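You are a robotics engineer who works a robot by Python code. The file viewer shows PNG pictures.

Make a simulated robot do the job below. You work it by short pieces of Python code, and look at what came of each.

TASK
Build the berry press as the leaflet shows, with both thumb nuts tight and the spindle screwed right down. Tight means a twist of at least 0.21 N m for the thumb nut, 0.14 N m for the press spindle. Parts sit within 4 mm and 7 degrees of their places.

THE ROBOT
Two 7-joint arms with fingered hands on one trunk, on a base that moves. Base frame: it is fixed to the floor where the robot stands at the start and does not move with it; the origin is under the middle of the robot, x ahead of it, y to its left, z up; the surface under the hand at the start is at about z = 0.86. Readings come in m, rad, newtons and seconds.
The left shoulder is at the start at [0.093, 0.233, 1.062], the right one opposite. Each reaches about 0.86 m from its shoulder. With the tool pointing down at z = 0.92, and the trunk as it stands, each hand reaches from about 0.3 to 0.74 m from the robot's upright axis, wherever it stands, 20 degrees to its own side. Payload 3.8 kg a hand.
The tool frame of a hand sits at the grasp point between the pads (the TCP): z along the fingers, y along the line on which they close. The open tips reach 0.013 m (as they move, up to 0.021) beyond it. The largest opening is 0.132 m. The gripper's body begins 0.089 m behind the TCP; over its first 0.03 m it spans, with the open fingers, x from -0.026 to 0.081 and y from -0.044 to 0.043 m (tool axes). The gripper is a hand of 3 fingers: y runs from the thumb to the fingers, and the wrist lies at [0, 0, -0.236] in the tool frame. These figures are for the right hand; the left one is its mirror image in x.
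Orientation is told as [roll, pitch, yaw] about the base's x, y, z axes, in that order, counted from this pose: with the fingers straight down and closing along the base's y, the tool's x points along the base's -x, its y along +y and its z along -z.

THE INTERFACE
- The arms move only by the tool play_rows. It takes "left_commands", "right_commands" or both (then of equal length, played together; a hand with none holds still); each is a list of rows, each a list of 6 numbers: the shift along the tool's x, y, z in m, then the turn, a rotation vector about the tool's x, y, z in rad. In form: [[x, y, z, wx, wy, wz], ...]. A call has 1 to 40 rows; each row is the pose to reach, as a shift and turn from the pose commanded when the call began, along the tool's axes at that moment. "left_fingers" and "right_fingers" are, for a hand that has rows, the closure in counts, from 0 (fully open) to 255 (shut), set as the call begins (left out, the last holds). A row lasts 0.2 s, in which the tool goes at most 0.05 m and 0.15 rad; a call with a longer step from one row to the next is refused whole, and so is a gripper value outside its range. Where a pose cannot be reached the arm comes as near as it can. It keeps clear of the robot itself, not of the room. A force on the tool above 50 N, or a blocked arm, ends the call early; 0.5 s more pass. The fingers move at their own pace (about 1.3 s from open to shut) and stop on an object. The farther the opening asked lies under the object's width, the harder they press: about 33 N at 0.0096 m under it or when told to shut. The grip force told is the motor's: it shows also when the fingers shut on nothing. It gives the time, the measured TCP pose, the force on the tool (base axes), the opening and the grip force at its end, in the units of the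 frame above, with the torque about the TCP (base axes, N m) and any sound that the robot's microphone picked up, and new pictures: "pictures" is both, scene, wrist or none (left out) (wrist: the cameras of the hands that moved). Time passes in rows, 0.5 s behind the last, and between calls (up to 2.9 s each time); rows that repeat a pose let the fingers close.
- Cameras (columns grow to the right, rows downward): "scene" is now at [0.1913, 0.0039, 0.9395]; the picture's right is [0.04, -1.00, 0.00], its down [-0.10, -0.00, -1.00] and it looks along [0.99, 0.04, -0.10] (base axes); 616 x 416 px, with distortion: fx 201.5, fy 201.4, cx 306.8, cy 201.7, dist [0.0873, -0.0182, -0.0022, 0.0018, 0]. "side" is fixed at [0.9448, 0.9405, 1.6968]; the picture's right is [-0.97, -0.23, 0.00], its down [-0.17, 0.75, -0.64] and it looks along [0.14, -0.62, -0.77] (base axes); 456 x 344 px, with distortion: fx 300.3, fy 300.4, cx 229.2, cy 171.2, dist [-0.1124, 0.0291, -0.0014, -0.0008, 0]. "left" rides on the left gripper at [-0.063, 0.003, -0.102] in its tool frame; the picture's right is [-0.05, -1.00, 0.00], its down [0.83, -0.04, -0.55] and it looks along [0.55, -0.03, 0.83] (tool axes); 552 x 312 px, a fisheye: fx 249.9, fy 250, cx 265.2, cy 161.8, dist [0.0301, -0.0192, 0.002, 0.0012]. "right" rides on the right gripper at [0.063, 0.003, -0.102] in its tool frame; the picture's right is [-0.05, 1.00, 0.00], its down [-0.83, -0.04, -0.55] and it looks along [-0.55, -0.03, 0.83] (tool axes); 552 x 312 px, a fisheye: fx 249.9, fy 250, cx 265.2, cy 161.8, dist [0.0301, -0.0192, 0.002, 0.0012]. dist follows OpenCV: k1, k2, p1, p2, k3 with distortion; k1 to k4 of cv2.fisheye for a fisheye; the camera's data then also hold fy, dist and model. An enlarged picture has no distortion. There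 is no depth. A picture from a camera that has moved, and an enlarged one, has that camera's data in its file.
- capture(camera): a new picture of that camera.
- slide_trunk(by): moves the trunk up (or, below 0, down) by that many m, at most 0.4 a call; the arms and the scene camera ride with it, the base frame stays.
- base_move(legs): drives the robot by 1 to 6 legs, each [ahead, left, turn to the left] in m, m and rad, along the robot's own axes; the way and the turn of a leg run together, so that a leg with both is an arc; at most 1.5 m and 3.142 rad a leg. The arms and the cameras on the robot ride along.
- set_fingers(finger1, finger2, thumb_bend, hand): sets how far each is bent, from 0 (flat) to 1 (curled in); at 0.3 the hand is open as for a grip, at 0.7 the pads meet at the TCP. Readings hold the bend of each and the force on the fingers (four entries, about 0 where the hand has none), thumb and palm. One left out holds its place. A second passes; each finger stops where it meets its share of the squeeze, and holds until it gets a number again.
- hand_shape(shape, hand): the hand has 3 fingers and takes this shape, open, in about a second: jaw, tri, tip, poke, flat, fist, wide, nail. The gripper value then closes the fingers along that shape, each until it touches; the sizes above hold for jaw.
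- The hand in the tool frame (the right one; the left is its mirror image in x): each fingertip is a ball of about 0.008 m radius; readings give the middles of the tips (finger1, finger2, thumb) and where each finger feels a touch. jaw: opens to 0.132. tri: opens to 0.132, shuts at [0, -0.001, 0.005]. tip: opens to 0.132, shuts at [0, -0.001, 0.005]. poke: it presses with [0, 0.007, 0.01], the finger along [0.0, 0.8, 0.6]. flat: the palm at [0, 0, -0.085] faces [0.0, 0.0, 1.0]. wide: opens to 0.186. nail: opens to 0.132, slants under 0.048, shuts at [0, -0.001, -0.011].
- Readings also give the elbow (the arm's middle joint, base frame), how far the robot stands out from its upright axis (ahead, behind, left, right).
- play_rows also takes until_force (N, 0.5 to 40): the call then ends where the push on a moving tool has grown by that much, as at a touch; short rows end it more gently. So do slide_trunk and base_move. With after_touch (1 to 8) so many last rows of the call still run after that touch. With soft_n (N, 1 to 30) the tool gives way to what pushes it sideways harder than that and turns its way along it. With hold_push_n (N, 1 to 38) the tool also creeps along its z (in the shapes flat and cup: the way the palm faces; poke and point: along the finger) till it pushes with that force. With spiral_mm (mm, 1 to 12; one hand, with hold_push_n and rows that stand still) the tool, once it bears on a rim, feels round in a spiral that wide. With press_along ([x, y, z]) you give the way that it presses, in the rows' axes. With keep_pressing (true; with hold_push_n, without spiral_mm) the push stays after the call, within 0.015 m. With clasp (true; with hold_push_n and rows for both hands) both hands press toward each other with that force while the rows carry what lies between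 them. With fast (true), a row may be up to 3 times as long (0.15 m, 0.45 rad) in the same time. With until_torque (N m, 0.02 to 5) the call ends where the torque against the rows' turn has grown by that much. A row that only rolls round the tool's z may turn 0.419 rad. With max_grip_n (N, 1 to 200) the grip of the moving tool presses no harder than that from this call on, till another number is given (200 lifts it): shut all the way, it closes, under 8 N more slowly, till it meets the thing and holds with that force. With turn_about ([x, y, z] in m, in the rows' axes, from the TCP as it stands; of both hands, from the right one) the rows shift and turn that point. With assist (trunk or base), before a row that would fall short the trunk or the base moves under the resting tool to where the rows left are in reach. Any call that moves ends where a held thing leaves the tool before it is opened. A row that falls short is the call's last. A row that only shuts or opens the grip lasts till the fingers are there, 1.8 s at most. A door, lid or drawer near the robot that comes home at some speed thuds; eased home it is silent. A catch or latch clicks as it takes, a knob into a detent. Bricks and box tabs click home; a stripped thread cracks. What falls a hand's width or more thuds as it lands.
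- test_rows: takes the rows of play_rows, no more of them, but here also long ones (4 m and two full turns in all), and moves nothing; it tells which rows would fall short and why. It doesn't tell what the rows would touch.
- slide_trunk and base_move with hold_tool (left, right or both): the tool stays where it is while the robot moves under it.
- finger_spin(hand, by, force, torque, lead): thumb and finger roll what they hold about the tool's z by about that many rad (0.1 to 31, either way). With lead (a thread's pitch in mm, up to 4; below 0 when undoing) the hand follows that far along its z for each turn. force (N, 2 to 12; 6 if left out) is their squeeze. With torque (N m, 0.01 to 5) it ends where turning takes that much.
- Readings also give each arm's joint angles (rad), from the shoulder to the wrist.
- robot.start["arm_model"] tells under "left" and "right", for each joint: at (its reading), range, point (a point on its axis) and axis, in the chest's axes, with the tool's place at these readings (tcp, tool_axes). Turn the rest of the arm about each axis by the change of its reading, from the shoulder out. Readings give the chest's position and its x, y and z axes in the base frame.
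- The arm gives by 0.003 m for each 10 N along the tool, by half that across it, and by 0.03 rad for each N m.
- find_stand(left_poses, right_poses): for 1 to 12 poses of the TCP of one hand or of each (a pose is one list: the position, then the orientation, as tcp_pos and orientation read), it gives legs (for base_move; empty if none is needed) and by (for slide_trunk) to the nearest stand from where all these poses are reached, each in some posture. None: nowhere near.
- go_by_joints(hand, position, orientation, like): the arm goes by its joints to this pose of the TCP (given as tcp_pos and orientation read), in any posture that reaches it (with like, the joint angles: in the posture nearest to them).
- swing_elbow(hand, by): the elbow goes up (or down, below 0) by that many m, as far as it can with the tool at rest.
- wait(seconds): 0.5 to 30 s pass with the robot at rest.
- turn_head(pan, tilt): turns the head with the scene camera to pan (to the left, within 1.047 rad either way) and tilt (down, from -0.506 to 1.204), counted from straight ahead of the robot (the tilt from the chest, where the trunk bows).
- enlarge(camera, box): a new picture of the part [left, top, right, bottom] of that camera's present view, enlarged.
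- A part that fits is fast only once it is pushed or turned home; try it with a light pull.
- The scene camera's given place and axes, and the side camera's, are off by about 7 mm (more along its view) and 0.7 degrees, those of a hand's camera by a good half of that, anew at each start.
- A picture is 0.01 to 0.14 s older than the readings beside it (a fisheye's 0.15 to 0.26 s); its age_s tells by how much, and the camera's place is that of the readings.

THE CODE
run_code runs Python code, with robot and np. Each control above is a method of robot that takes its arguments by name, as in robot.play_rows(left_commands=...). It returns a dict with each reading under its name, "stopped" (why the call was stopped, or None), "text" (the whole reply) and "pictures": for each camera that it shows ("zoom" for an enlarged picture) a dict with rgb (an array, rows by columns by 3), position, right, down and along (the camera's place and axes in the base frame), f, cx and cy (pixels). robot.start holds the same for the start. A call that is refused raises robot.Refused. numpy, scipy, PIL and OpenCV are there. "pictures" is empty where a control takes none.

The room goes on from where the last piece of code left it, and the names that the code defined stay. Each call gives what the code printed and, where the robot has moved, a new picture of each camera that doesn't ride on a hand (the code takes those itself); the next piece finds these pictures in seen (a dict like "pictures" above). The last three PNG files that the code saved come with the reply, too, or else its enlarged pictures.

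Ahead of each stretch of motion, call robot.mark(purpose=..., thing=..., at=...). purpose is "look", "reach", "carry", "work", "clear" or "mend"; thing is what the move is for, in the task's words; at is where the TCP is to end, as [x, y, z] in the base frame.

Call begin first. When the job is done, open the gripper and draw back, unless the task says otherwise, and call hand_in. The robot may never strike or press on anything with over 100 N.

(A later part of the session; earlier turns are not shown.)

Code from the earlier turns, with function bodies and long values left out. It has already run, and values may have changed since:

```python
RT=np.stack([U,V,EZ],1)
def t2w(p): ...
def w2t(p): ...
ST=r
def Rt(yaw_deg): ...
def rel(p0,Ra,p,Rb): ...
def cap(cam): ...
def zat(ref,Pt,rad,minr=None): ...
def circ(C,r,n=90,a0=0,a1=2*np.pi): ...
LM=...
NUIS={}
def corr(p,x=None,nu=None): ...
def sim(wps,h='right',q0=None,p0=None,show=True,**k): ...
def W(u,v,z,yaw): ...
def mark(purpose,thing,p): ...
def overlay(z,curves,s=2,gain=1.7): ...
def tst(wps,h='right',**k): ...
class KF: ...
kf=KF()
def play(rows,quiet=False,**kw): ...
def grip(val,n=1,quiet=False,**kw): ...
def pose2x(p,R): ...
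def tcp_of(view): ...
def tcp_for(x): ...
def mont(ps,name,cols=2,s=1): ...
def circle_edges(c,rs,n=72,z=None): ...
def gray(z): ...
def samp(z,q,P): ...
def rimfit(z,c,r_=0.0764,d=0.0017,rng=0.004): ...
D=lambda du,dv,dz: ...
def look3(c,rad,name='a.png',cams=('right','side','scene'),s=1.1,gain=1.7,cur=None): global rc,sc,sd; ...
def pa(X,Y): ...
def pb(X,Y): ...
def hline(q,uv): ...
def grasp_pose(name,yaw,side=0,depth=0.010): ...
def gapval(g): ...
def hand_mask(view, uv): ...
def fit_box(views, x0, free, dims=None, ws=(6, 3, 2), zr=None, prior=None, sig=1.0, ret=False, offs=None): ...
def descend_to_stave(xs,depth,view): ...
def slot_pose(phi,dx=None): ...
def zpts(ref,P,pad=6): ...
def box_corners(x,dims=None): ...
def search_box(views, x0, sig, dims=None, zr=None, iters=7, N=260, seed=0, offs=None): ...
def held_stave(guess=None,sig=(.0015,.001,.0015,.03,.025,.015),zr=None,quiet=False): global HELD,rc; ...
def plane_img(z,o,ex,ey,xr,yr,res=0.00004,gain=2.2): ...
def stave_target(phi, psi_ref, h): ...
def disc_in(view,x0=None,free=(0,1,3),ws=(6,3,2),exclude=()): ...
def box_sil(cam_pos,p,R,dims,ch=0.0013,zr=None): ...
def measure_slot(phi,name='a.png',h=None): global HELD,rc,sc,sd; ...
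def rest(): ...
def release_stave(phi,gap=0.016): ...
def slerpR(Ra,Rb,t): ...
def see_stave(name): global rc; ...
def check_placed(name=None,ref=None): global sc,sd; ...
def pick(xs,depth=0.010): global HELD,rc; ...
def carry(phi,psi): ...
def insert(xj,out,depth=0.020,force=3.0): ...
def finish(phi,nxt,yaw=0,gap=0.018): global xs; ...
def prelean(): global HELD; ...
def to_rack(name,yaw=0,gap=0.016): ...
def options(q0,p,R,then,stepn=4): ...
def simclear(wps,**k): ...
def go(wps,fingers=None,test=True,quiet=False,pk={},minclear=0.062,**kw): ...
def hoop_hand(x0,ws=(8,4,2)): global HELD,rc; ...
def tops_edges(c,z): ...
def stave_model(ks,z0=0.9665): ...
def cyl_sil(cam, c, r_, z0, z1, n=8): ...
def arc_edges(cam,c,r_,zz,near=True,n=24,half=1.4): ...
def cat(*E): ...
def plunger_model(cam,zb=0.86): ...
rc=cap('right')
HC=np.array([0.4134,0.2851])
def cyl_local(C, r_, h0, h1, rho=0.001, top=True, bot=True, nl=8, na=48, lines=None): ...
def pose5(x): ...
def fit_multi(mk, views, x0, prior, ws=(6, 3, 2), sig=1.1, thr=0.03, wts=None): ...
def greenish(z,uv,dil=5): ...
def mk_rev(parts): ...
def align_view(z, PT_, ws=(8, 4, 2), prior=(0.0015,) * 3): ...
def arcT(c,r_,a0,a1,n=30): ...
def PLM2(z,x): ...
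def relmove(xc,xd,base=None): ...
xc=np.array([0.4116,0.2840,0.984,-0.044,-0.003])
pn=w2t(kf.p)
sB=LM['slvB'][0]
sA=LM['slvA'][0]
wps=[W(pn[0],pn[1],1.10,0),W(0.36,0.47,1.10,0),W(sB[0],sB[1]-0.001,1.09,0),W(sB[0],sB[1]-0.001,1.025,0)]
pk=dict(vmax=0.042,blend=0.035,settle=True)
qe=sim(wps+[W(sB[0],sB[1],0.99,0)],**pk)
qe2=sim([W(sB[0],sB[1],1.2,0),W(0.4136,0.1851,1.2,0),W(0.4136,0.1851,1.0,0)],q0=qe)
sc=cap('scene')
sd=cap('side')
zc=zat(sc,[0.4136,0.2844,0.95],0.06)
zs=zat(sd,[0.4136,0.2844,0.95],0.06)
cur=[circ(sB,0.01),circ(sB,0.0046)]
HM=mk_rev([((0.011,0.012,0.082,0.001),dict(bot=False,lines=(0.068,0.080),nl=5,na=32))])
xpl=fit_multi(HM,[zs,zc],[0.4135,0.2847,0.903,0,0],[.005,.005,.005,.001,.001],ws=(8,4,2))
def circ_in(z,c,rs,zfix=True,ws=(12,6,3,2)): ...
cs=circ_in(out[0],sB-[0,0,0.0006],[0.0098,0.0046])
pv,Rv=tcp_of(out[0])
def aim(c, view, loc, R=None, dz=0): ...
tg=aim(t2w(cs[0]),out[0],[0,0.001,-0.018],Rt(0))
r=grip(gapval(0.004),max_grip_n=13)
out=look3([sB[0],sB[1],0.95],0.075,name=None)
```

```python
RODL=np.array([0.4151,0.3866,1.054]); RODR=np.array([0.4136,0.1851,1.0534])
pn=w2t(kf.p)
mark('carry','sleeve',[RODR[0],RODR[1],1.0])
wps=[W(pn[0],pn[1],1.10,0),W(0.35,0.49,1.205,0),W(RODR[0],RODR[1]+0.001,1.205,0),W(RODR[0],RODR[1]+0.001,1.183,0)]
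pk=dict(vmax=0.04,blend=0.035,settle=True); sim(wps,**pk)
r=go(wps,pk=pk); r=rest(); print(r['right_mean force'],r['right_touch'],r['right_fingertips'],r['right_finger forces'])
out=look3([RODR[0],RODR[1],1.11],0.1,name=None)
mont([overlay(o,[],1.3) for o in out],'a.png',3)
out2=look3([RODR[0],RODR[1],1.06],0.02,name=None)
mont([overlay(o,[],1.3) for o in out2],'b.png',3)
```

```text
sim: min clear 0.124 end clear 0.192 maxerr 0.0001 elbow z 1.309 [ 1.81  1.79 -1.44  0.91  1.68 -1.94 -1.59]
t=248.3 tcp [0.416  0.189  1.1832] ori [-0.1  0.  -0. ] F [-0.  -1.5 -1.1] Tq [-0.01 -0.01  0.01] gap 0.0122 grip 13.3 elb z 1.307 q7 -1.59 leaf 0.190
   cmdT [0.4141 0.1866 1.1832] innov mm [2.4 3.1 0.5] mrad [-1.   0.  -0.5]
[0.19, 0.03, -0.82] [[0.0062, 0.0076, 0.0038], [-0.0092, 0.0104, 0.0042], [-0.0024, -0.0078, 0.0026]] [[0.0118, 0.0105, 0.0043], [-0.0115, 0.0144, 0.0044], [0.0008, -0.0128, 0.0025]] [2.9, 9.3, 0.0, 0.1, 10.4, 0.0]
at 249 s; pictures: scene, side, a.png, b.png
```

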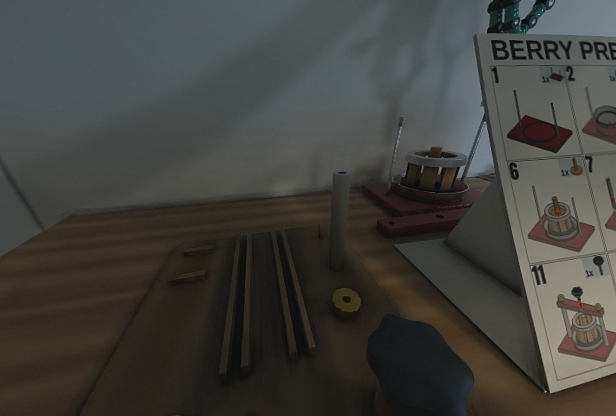

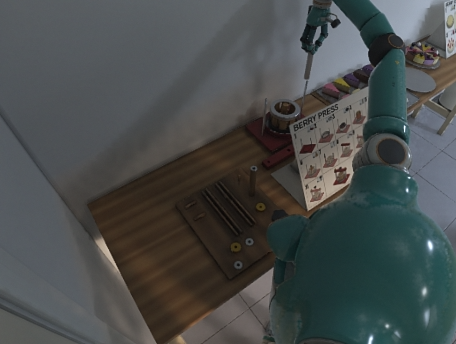

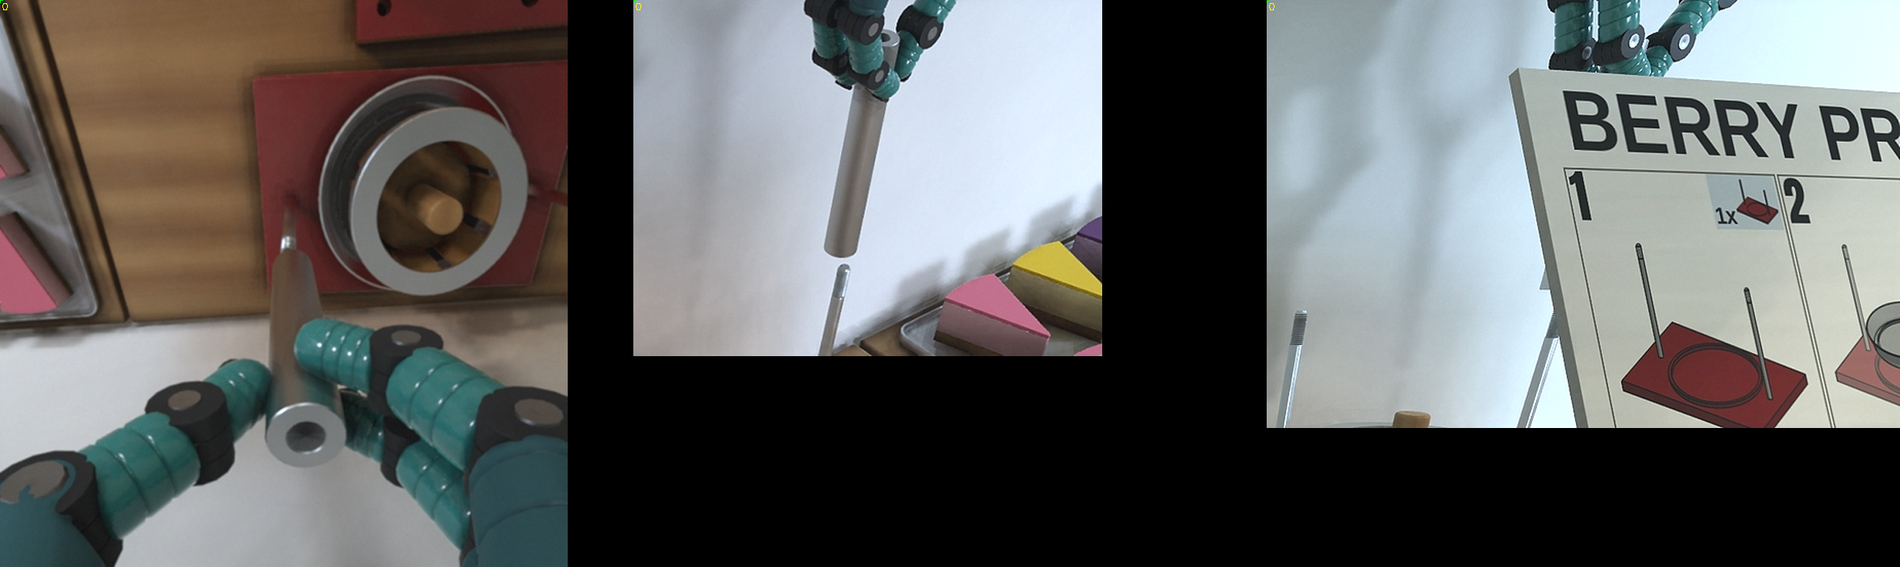

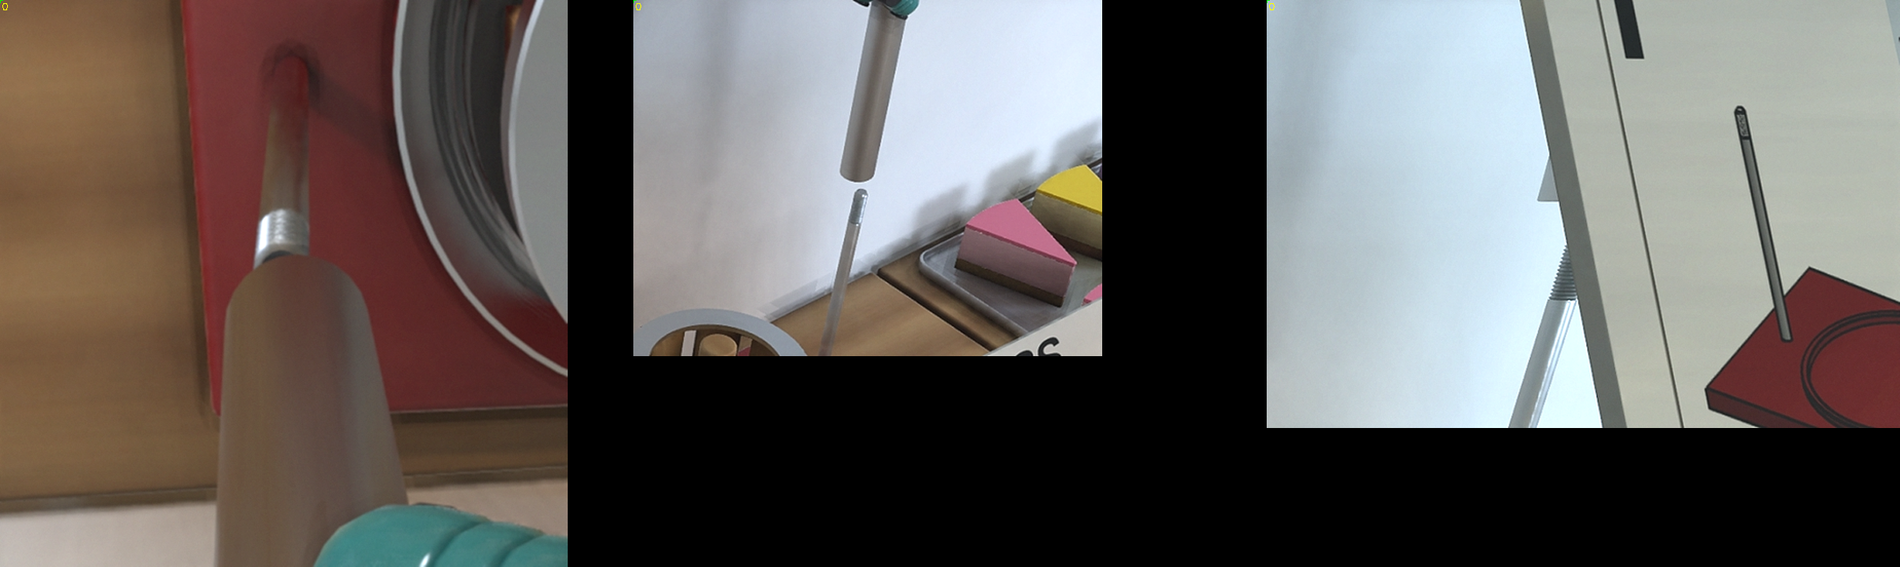

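```python
def rod_edges(z,rod,z0=0.96,z1=1.028,n=14,r_=0.004): return cyl_sil(corr(z)['position'],rod,r_,z0,z1,n)
def align_multi(zs_,PT_,ws=(8,4,2),prior=(.0015,)*3):
    NUIS.pop(zs_[0]['key'],None)
    mk=lambda v,x:(lambda y:(PT_[0]+y,PT_[1]))
    d,res,n=fit_multi(mk,zs_,[0,0,0],prior,ws=ws)
    NUIS[zs_[0]['key']]=np.r_[-zs_[0]['Rc'].T@d,0,0,0]; return (d@RT*1000).round(2),res,n
print('side key',sd['key'],NUIS.get(sd['key']),'scene',sc['key'])
SLM=mk_rev([((0.010,0,0.136,0.0005),dict(nl=14,lines=(0.003,0.10),na=32))])
def priv(z,tag_):
    z=dict(z); z['key']=(z['cam'],tag_,ST['time']); return z
zh1,zs1,zc1=[priv(z,'a') for z in out]; zh2,zs2,zc2=[priv(z,'a') for z in out2]
for vs in ([zh2],[zs1,zs2],[zc2]):
    print(vs[0]['cam'],align_multi(vs,rod_edges(vs[0],RODR,*( (0.98,1.045) if vs[0]['cam']=='right' else (1.0,1.028)))))
x0=[0.4155,0.1875,1.063,0,0]
for nm,vs in (('hand',[zh1,zh2]),('side',[zs1,zs2]),('hand+side',[zh1,zh2,zs1,zs2]),('all',[zh1,zh2,zs1,zs2,zc2])):
    xs=fit_multi(SLM,vs,x0,[.004,.004,.002,.1,.1],ws=(12,6,3,2)); print(nm,xs[0],np.degrees(xs[0][3:]).round(2),xs[1:])
xs=xs[0]
mont([overlay(z_,[SLM(z_,xs)(xs)[0],rod_edges(z_,RODR,0.98,1.05)[0]],1.5) for z_ in (zh1,zh2,zs1,zc2)],'a.png',2)
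```

```text
side key ('side', 0) None scene ('scene', 248.8)
right (array([-0.88, -0.61, -0.  ]), 0.031, [26])
side (array([ 0.01, -0.34, -0.  ]), 0.144, [28, 28])
scene (array([-0.26,  0.21,  0.  ]), 0.039, [24])
hand [ 0.4191  0.187   1.0585 -0.0308 -0.02  ] [-1.77 -1.15] (0.072, [41, 26])
side [ 0.423   0.1815  1.0609 -0.1449 -0.0888] [-8.3  -5.09] (0.148, [48, 44])
hand+side [ 0.4187  0.187   1.0642 -0.0381 -0.003 ] [-2.18 -0.17] (0.13, [37, 18, 50, 43])
all [ 0.4184  0.1873  1.0646 -0.0327  0.0036] [-1.87  0.21] (0.138, [35, 18, 51, 43, 9])
at 249 s; pictures: a.png
```

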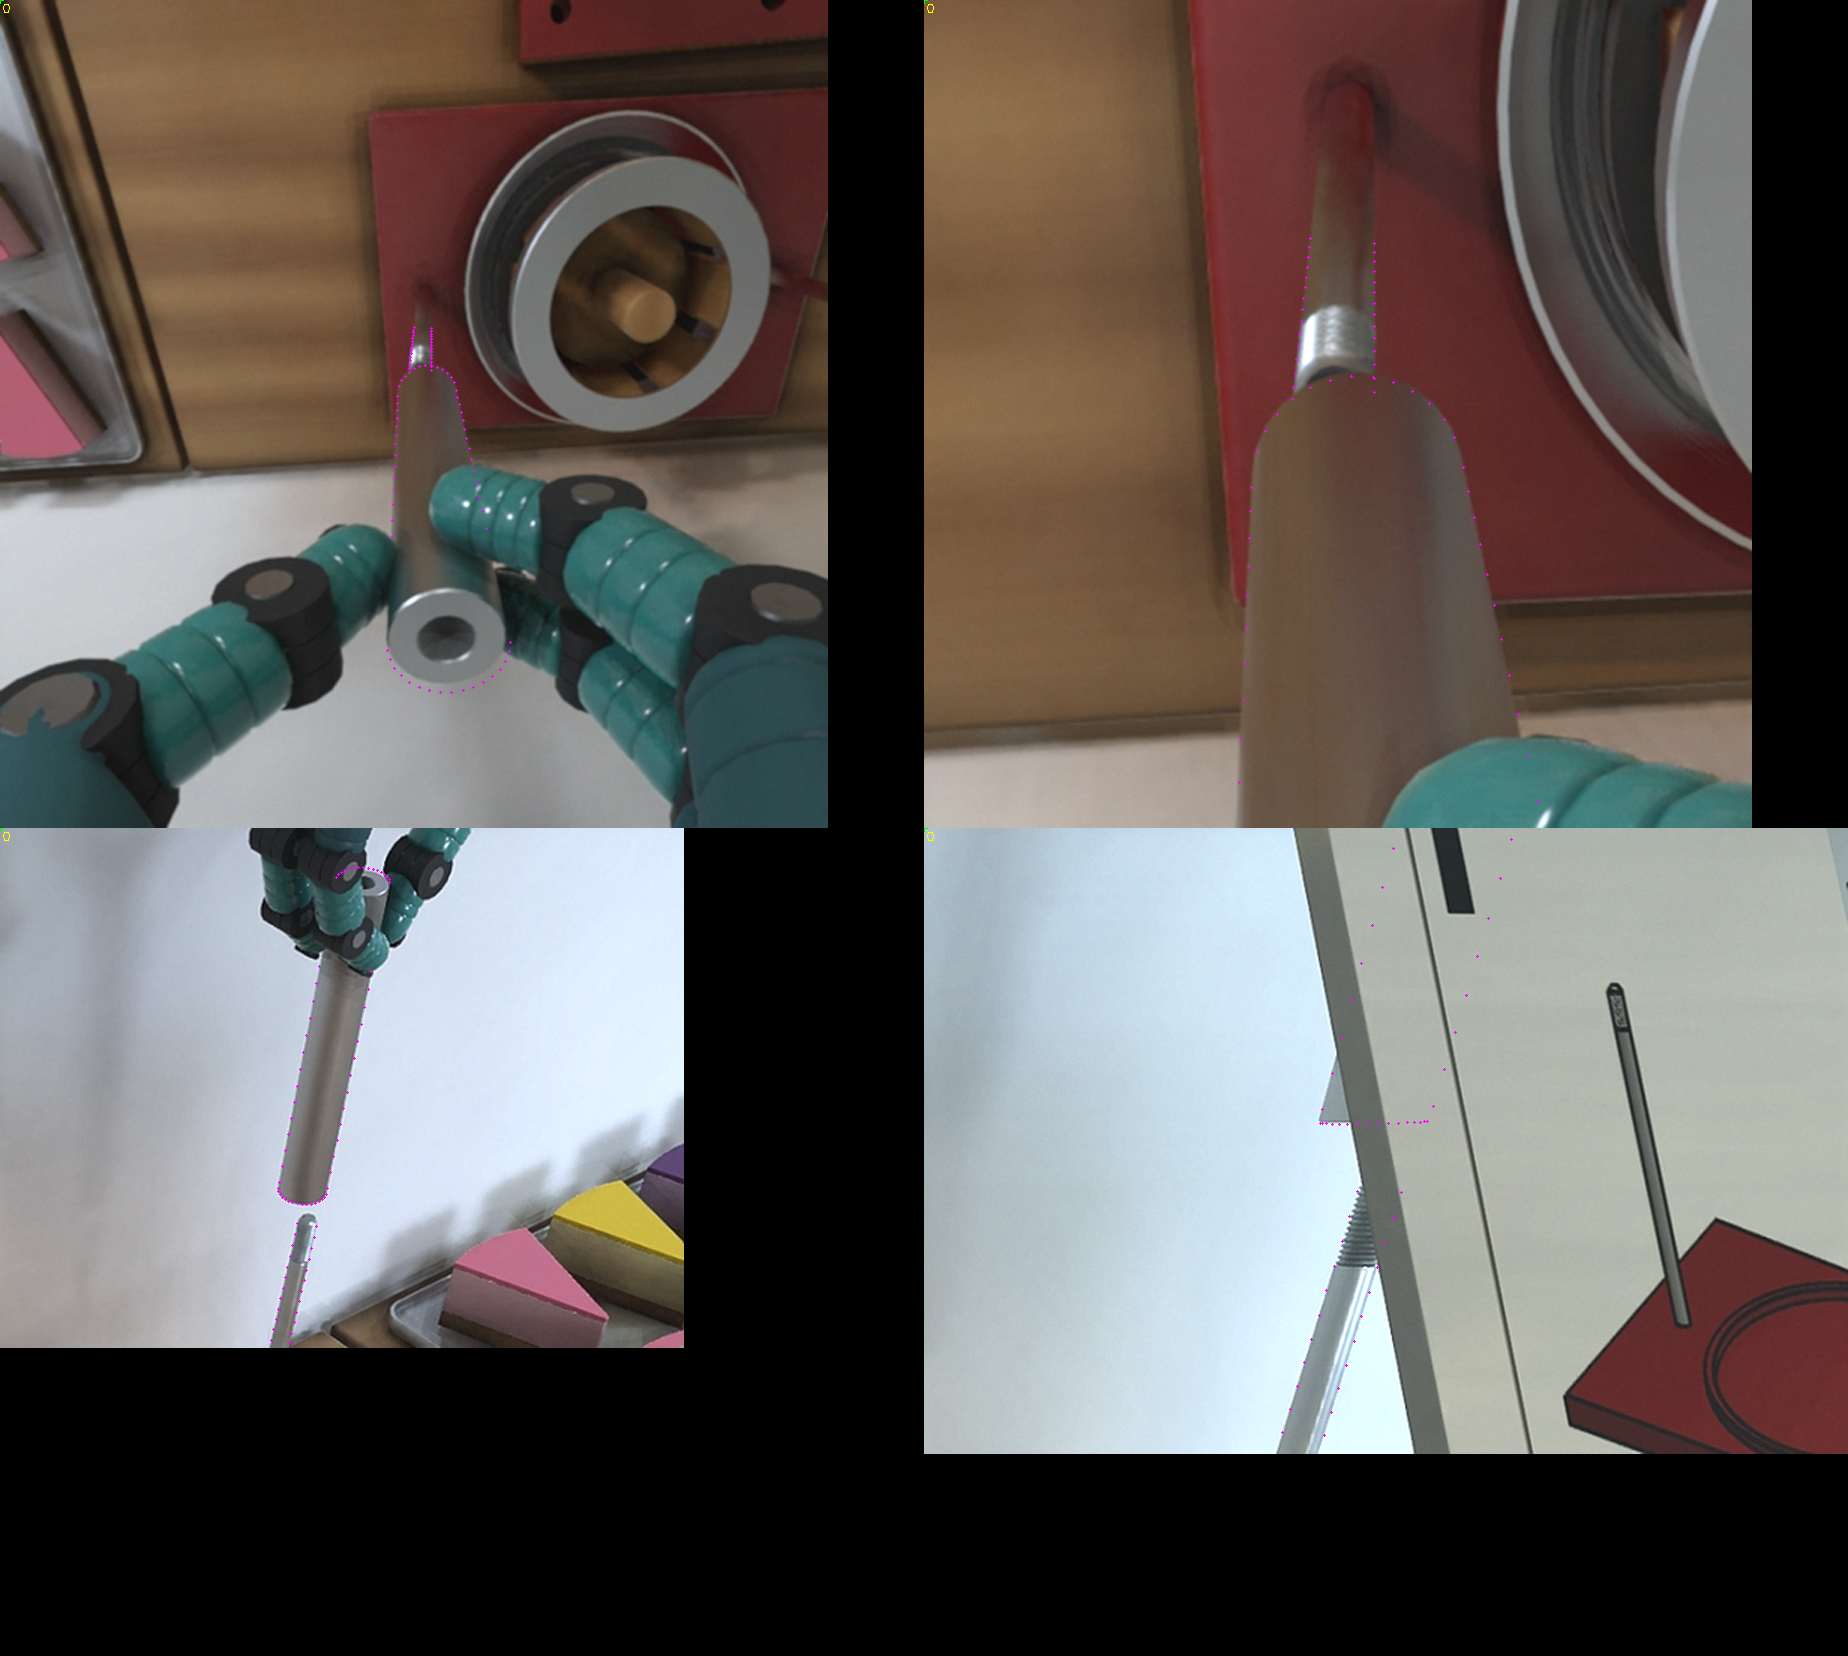

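```python
for Ln in (0.132,0.133,0.134,0.135):
    M_=mk_rev([((0.010,0,Ln,0.0005),dict(nl=14,lines=(0.003,0.10),na=32))])
    o=fit_multi(M_,[zh1,zh2,zs1,zs2,zc2],xs,[.004,.004,.002,.1,.1],ws=(6,3,2)); print(Ln,o[0],np.degrees(o[0][3:]).round(2),o[1:])
SLM=mk_rev([((0.010,0,0.134,0.0005),dict(nl=14,lines=(0.003,0.10),na=32))])
xs=fit_multi(SLM,[zh1,zh2,zs1,zs2,zc2],xs,[.004,.004,.002,.1,.1],ws=(6,3,2))[0]
def sleeve_meas(rod,x0,name='a.png',scene=True):
    o1=look3([rod[0],rod[1],x0[2]+0.05],0.1,name=None); o2=[zat(ref,[rod[0],rod[1],1.06],0.02) for ref in (rc,sd,sc)]
    zh1,zs1,zc1=[priv(z,'a') for z in o1]; zh2,zs2,zc2=[priv(z,'a') for z in o2]
    for vs in ([zh2],[zs1,zs2],[zc2]):
        print(vs[0]['cam'],align_multi(vs,rod_edges(vs[0],rod,*( (0.96,1.028) if vs[0]['cam']=='right' else (0.99,1.028))))[0],end=' ')
    print()
    for nm,vs in (('hand+side',[zh1,zh2,zs1,zs2]),('all',[zh1,zh2,zs1,zs2,zc2]+([zc1] if scene else []))):
        o=fit_multi(SLM,vs,x0,[.004,.004,.002,.1,.1],ws=(10,6,3,2)); print(nm,o[0],'off mm',((o[0][:3]-rod)*1000).round(1),np.degrees(o[0][3:]).round(2),o[1:])
    x=o[0]
    mont([overlay(z_,[SLM(z_,x)(x)[0],rod_edges(z_,rod,0.98,1.03)[0]],1.5) for z_ in (zh1,zh2,zs2,zc2)],name,2)
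    return x
xd=np.r_[RODR[:2],1.0568,0,0]
r=go([relmove(xs,xd)],pk=dict(vmax=0.004,wmax=0.012,settle=True)); r=rest()
xs=sleeve_meas(RODR,xd,scene=False)
```

```text
0.132 [ 0.4181  0.1874  1.0648 -0.0277  0.0121] [-1.59  0.7 ] (0.13, [47, 31, 47, 43, 10])
0.133 [ 0.4182  0.1874  1.0648 -0.0289  0.0091] [-1.65  0.52] (0.131, [48, 29, 47, 43, 10])
0.134 [ 0.4184  0.1873  1.0646 -0.0305  0.0026] [-1.75  0.15] (0.145, [47, 23, 47, 43, 11])
0.135 [ 0.4183  0.1873  1.0646 -0.0329  0.0032] [-1.89  0.18] (0.162, [37, 22, 50, 43, 10])
t=250.1 tcp [0.4115 0.1806 1.1753] ori [ 1.7 -0.2 -0.1] F [ 0.2 -0.1 -1.7] Tq [ 0.01 -0.    0.05] gap 0.0121 grip 13.0 elb z 1.306 q7 -1.60 leaf 0.191
   cmdT [0.4095 0.181  1.1754] innov mm [ 2.2 -0.4 -0.1] mrad [-0.8 -0.7 -2.1]
right [-2.02  0.22  0.  ] side [ 0.12 -0.4   0.  ] scene [-0.19  0.23  0.  ] 
hand+side [ 0.414   0.1832  1.0569 -0.005  -0.0019] off mm [ 0.4 -1.9  3.5] [-0.29 -0.11] (0.133, [52, 30, 48, 43])
all [ 0.414   0.1832  1.057  -0.0049 -0.002 ] off mm [ 0.4 -1.9  3.6] [-0.28 -0.12] (0.134, [52, 30, 49, 43, 7])
at 251 s; pictures: scene, side, a.png
```

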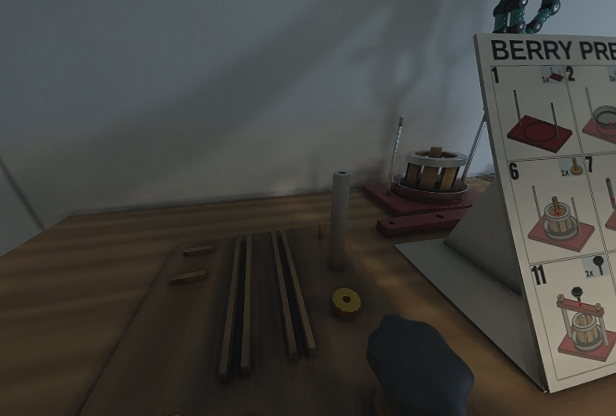

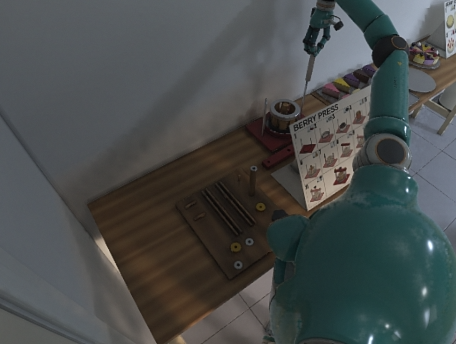

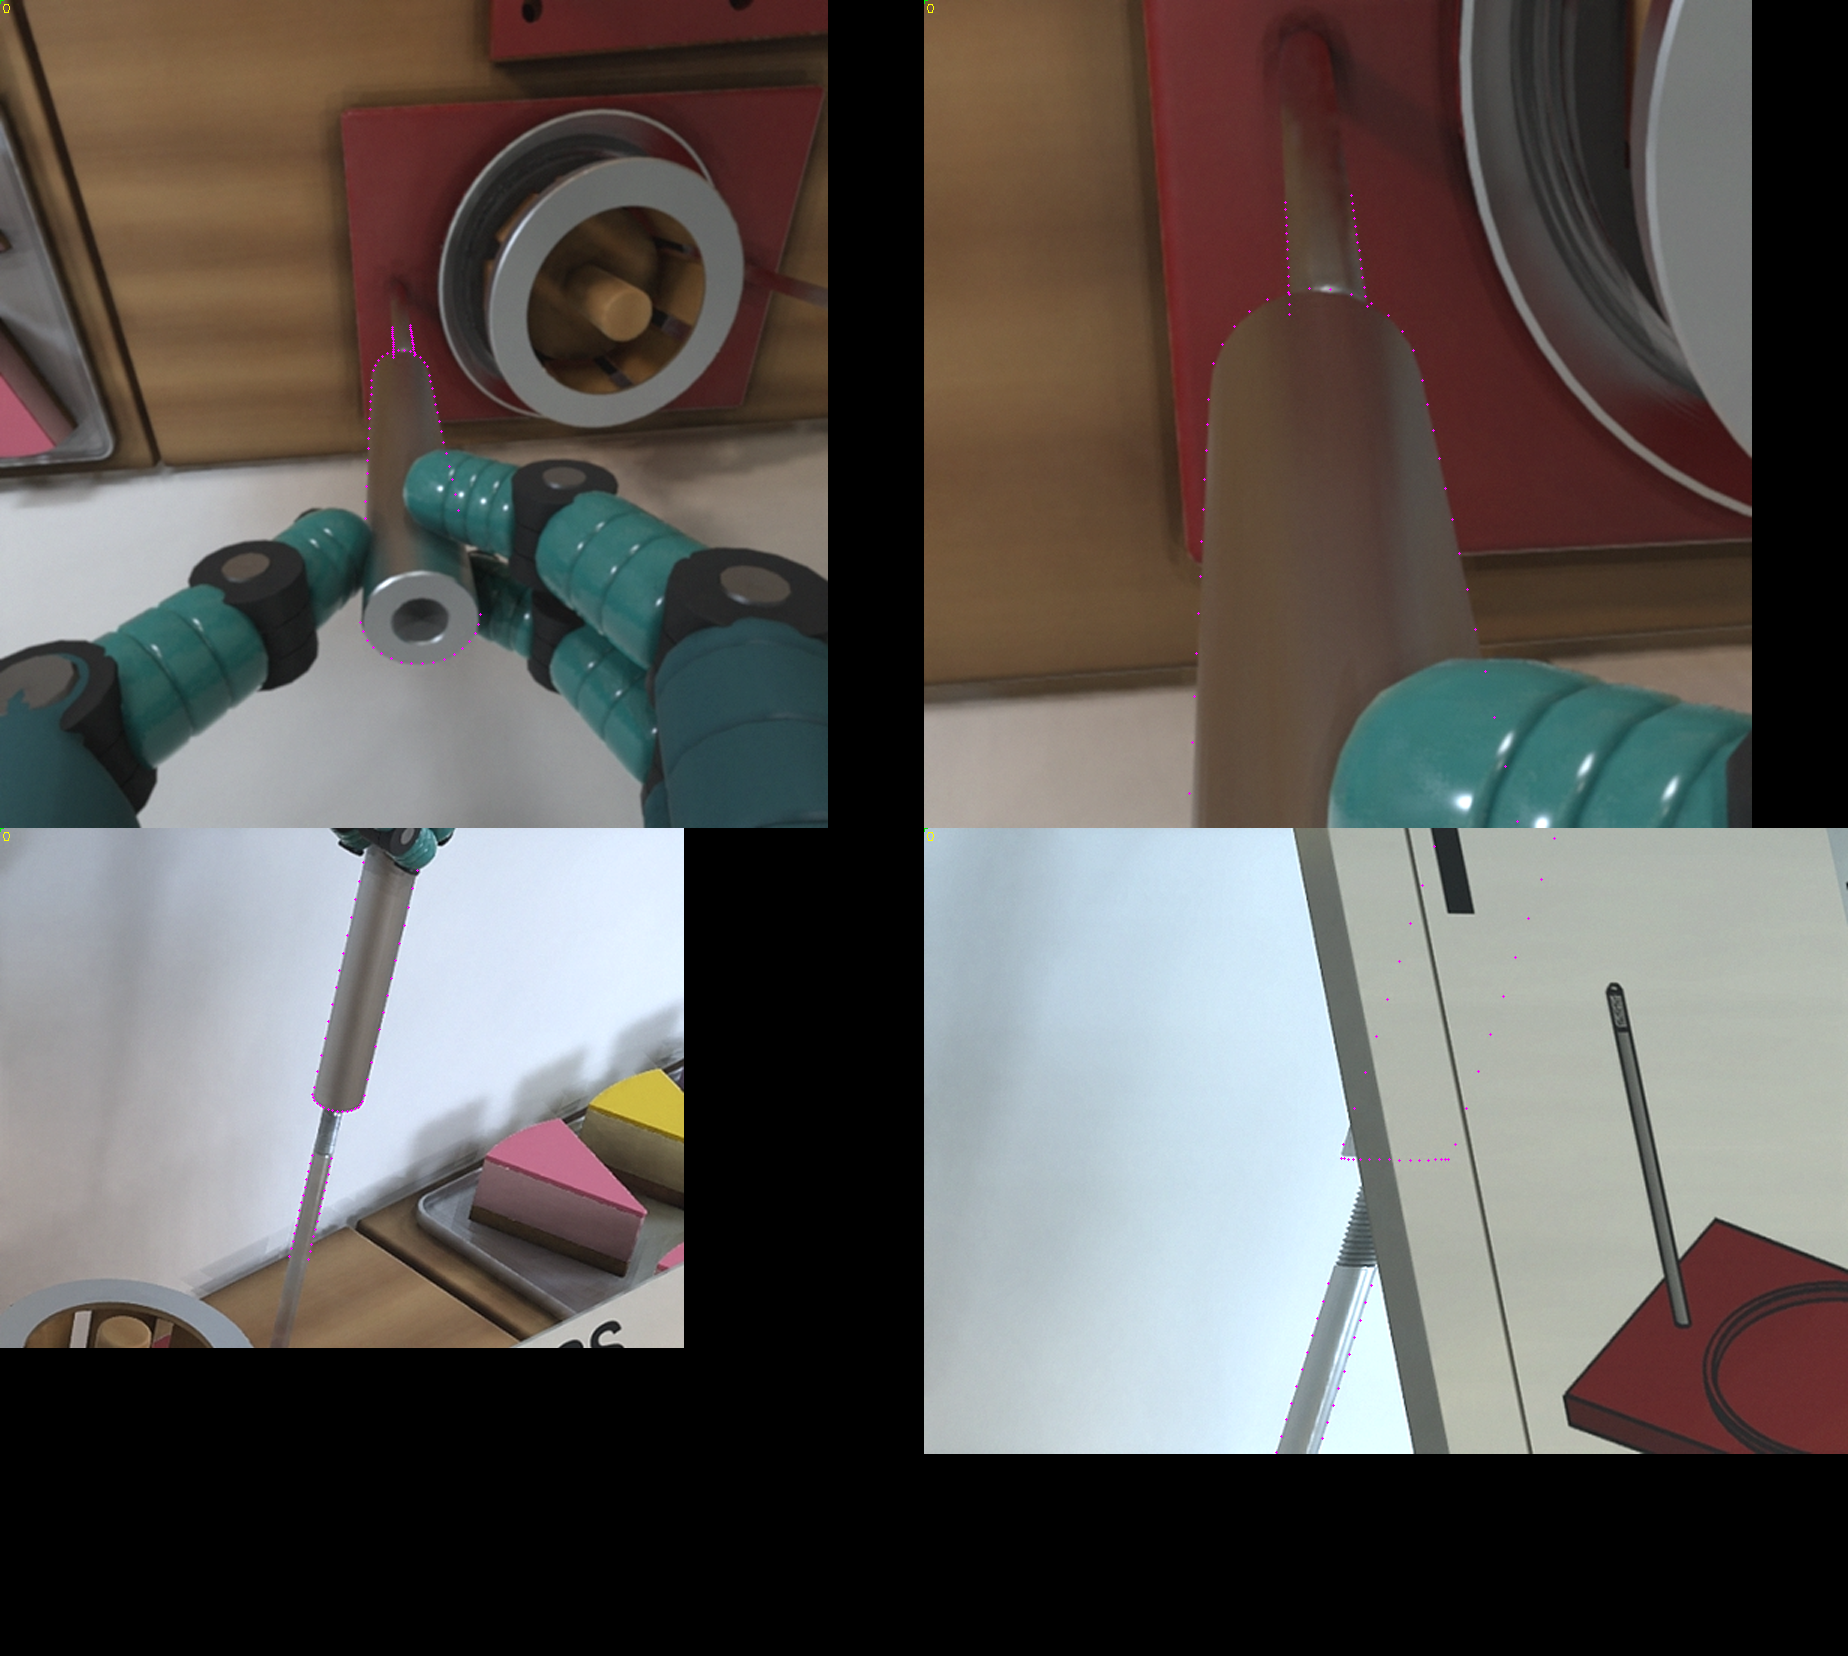

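```python
wps=[relmove(xs,np.r_[RODR[:2],1.0555,0,0]),relmove(xs,np.r_[RODR[:2],1.0548,0,0]),relmove(xs,np.r_[RODR[:2],1.036,0,0])]
rows=[[float(a) for a in rel(kf.p,kf.R,*relmove(xs,np.r_[RODR[:2],zz,0,0]))] for zz in (1.056,1.055,1.053,1.0505,1.047,1.043,1.039,1.035)]
r=play(rows,until_force=2.5); print(r['right_touch'],r['right_finger forces'])
out2=look3([RODR[0],RODR[1],1.06],0.03,name=None)
mont([overlay(o,[],1.3) for o in out2],'b.png',3)
```

```text
t=252.1 tcp [0.4098 0.1828 1.1764] ori [ 2.2  0.1 -0.2] F [ 0.8 -0.2 -0.8] Tq [ 0.01  0.01 -0.01] gap 0.0099 grip 12.8 elb z 1.306 q7 -1.61 leaf 0.191
   > stopped in row 5 (right hand): the force on the tool changed by as much as was asked; the commanded pose now lies on the row's line, as far along as the tool got
   cmdT [0.4096 0.1817 1.175 ] innov mm [0.2 1.  1.6] mrad [ 5.3  3.  -4. ]
[[0.0061, 0.0067, 0.005], [-0.0089, 0.0098, 0.0052], [-0.0021, -0.0067, 0.0044]] [2.6, 9.7, 0.0, 0.0, 10.4, 0.0]
at 252 s; pictures: scene, side, b.png
```

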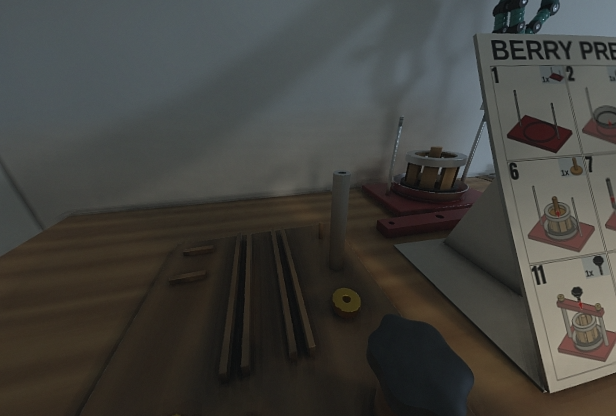

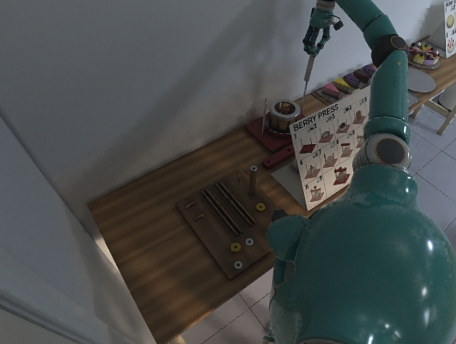

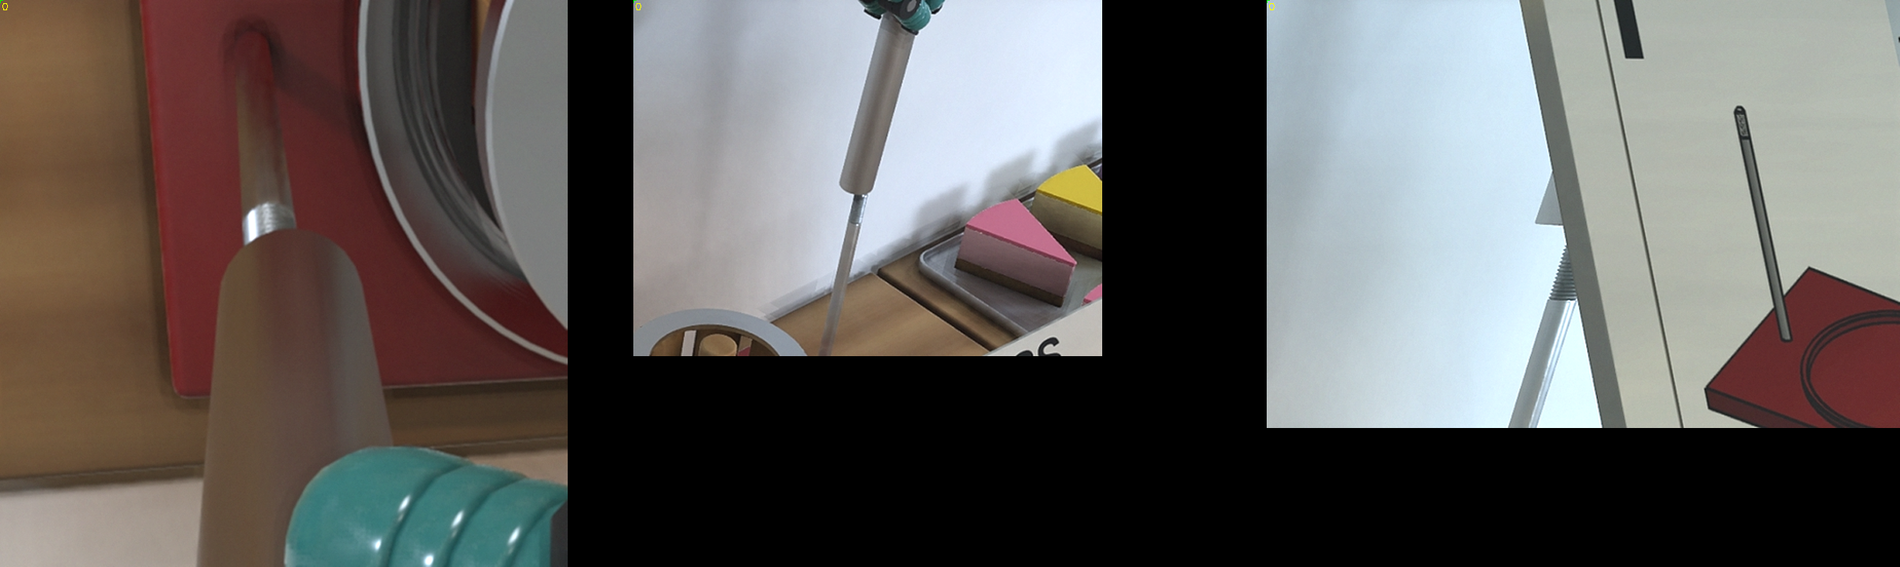

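```python
print(r['right_fingertips'])
xs=sleeve_meas(RODR,np.r_[RODR[:2]+[0.004,0.003],1.058,0.02,-0.02],scene=False)
pv,Rv=tcp_of(rc); pp,Rp=pose5(xs); print('in tool',Rv.T@(pp-pv),Rv.T@Rp[:,2],'view tcp',w2t(pv))
```

```text
[[0.0129, 0.0089, 0.0046], [-0.0118, 0.0146, 0.0054], [0.0, -0.0129, 0.0046]]
right [-2.02 -1.24 -0.  ] side [ 0.05 -0.3   0.  ] scene [-0.24  0.34  0.  ] 
hand+side [ 0.4169  0.1874  1.0569  0.0241 -0.021 ] off mm [3.3 2.3 3.5] [ 1.38 -1.2 ] (0.181, [50, 21, 48, 43])
all [ 0.4168  0.1874  1.0572  0.0241 -0.0226] off mm [3.2 2.3 3.8] [ 1.38 -1.29] (0.184, [50, 19, 48, 43, 10])
in tool [-0.007   0.0014  0.1193] [ 0.0255  0.015  -0.9996] view tcp [0.4101 0.1813 1.1763]
at 252 s; pictures: a.png
```

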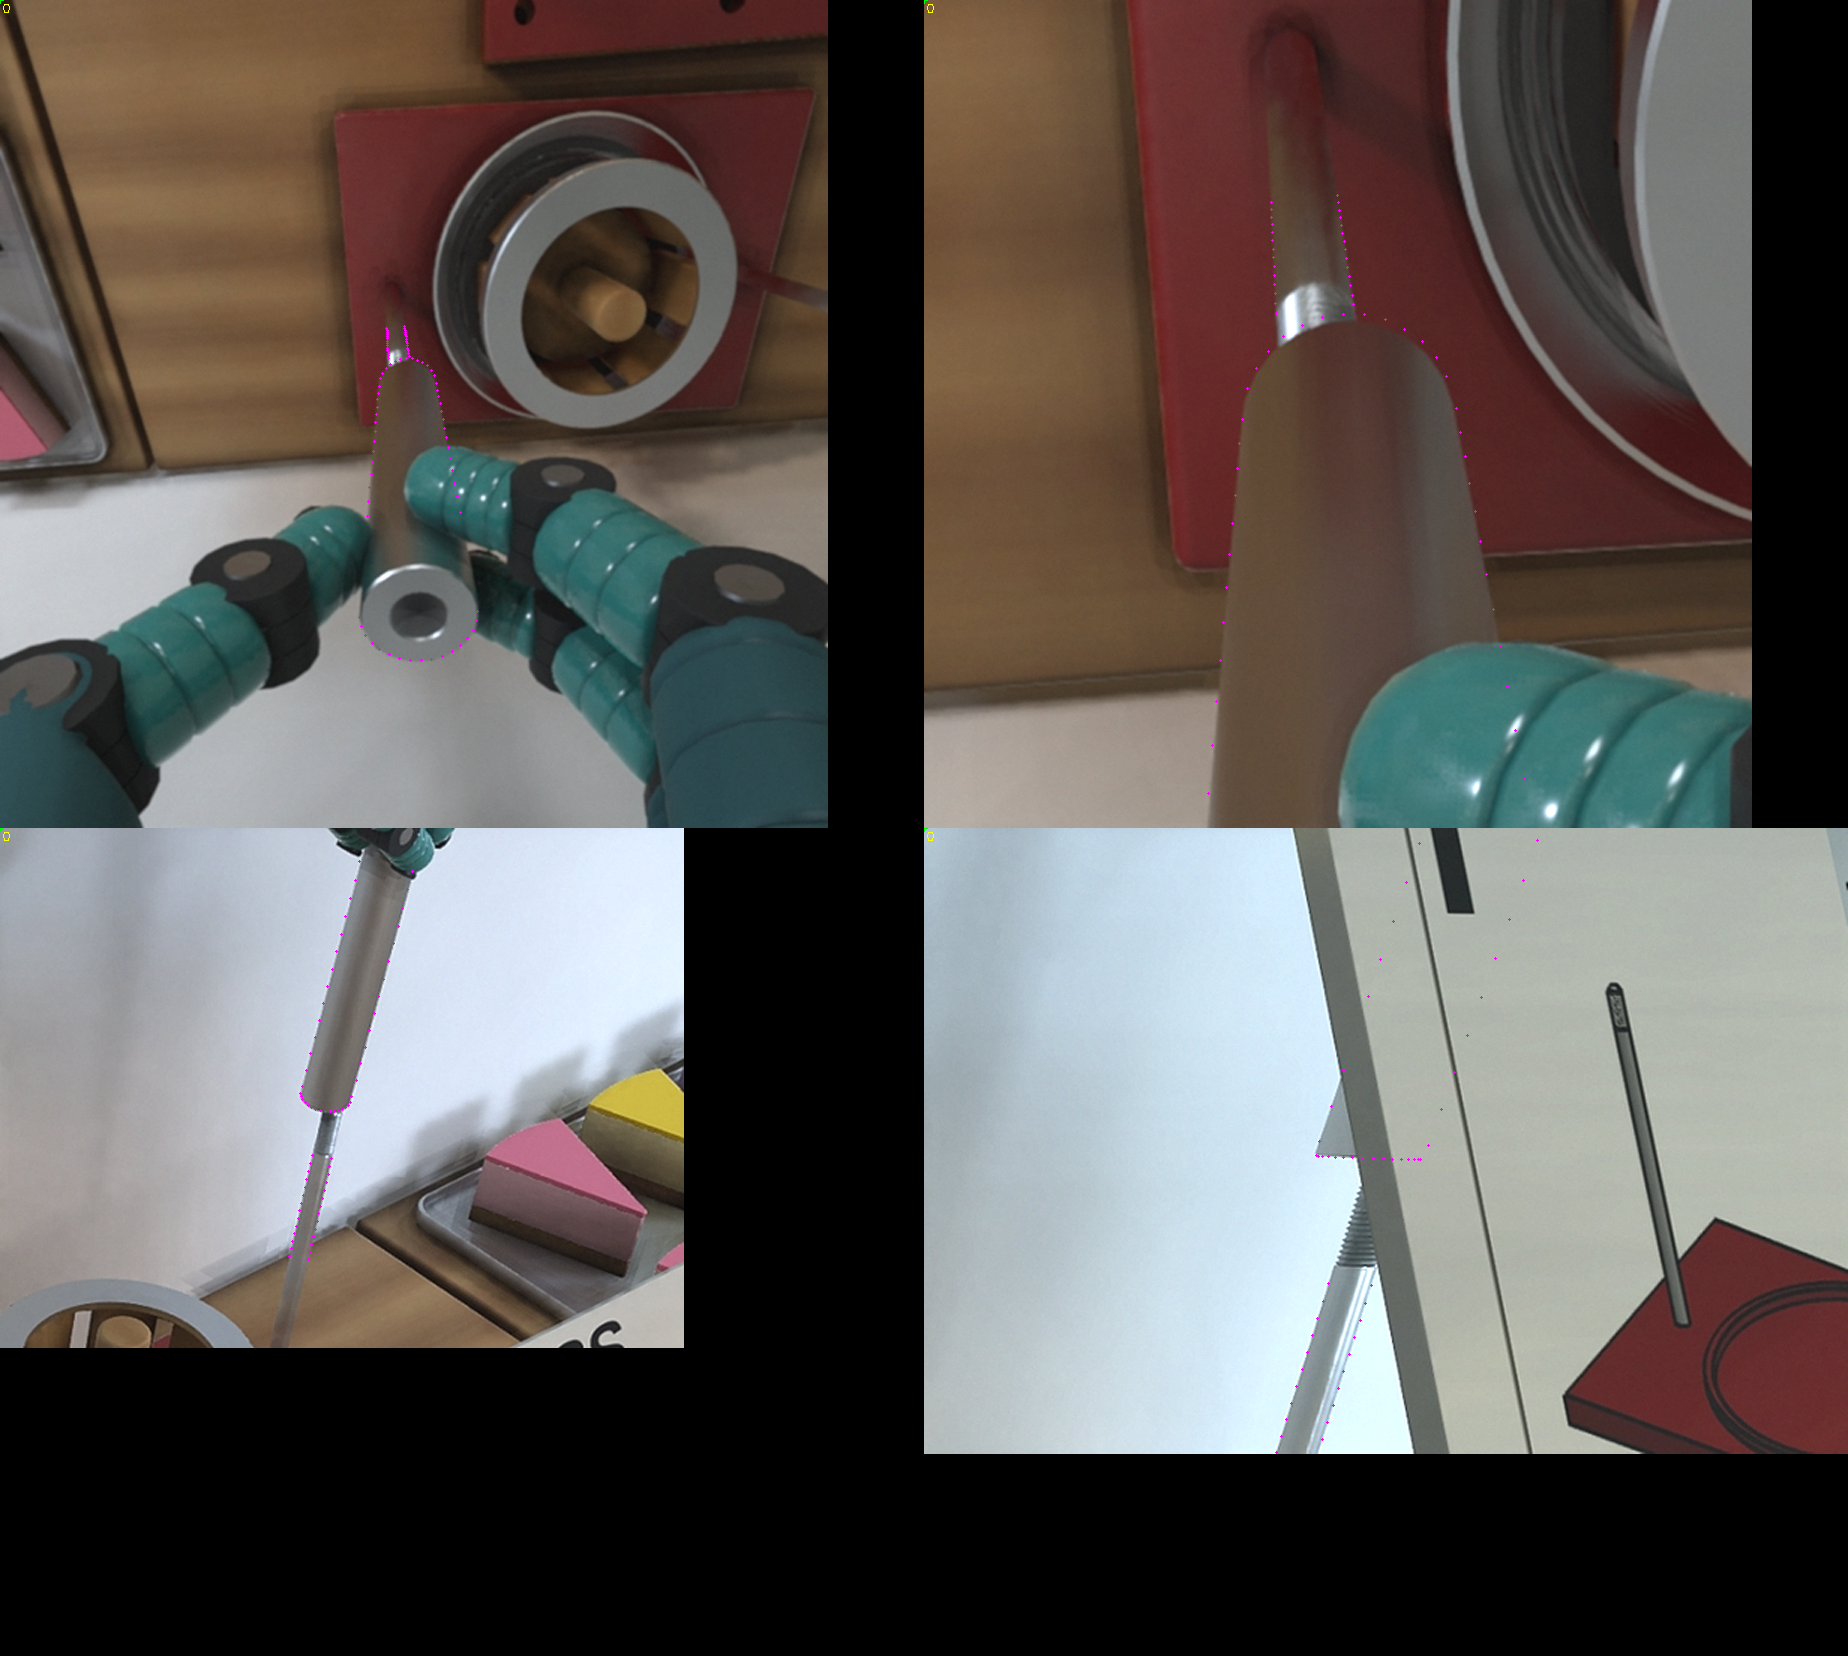

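```python
SLM=mk_rev([((0.010,0,0.133,0.0005),dict(nl=14,lines=(0.003,0.10),na=32))])
xs[0]+=0.0002
xd=np.r_[RODR[:2],1.0555,0,0]
r=go([relmove(xs,xd)],pk=dict(vmax=0.002,wmax=0.008,settle=True)); r=rest()
xs=sleeve_meas(RODR,xd,scene=False)
pv,Rv=tcp_of(rc); pp,Rp=pose5(xs); print('in tool',Rv.T@(pp-pv),Rv.T@Rp[:,2],'view tcp',w2t(pv))
```

```text
t=253.6 tcp [0.4115 0.1827 1.1769] ori [ 0.8  1.  -0.1] F [0.4 0.1 0. ] Tq [-0.03  0.03  0.02] gap 0.0099 grip 13.1 elb z 1.307 q7 -1.60 leaf 0.190
   cmdT [0.4092 0.1818 1.1743] innov mm [2.6 0.4 3.4] mrad [ 5.  -3.9 -2.5]
right [-2.41  0.51 -0.  ] side [ 0.07 -0.32 -0.  ] scene [-0.22  0.27  0.  ] 
hand+side [ 0.4143  0.1852  1.0577  0.0004 -0.0105] off mm [0.7 0.1 4.3] [ 0.02 -0.6 ] (0.134, [51, 34, 45, 43])
all [ 0.4143  0.1853  1.0578  0.0009 -0.0111] off mm [0.7 0.2 4.4] [ 0.05 -0.64] (0.145, [51, 34, 45, 43, 10])
in tool [-0.0076 -0.0002  0.1178] [ 0.0293  0.015  -0.9995] view tcp [0.4088 0.1836 1.1757]
at 254 s; pictures: scene, side, a.png
```

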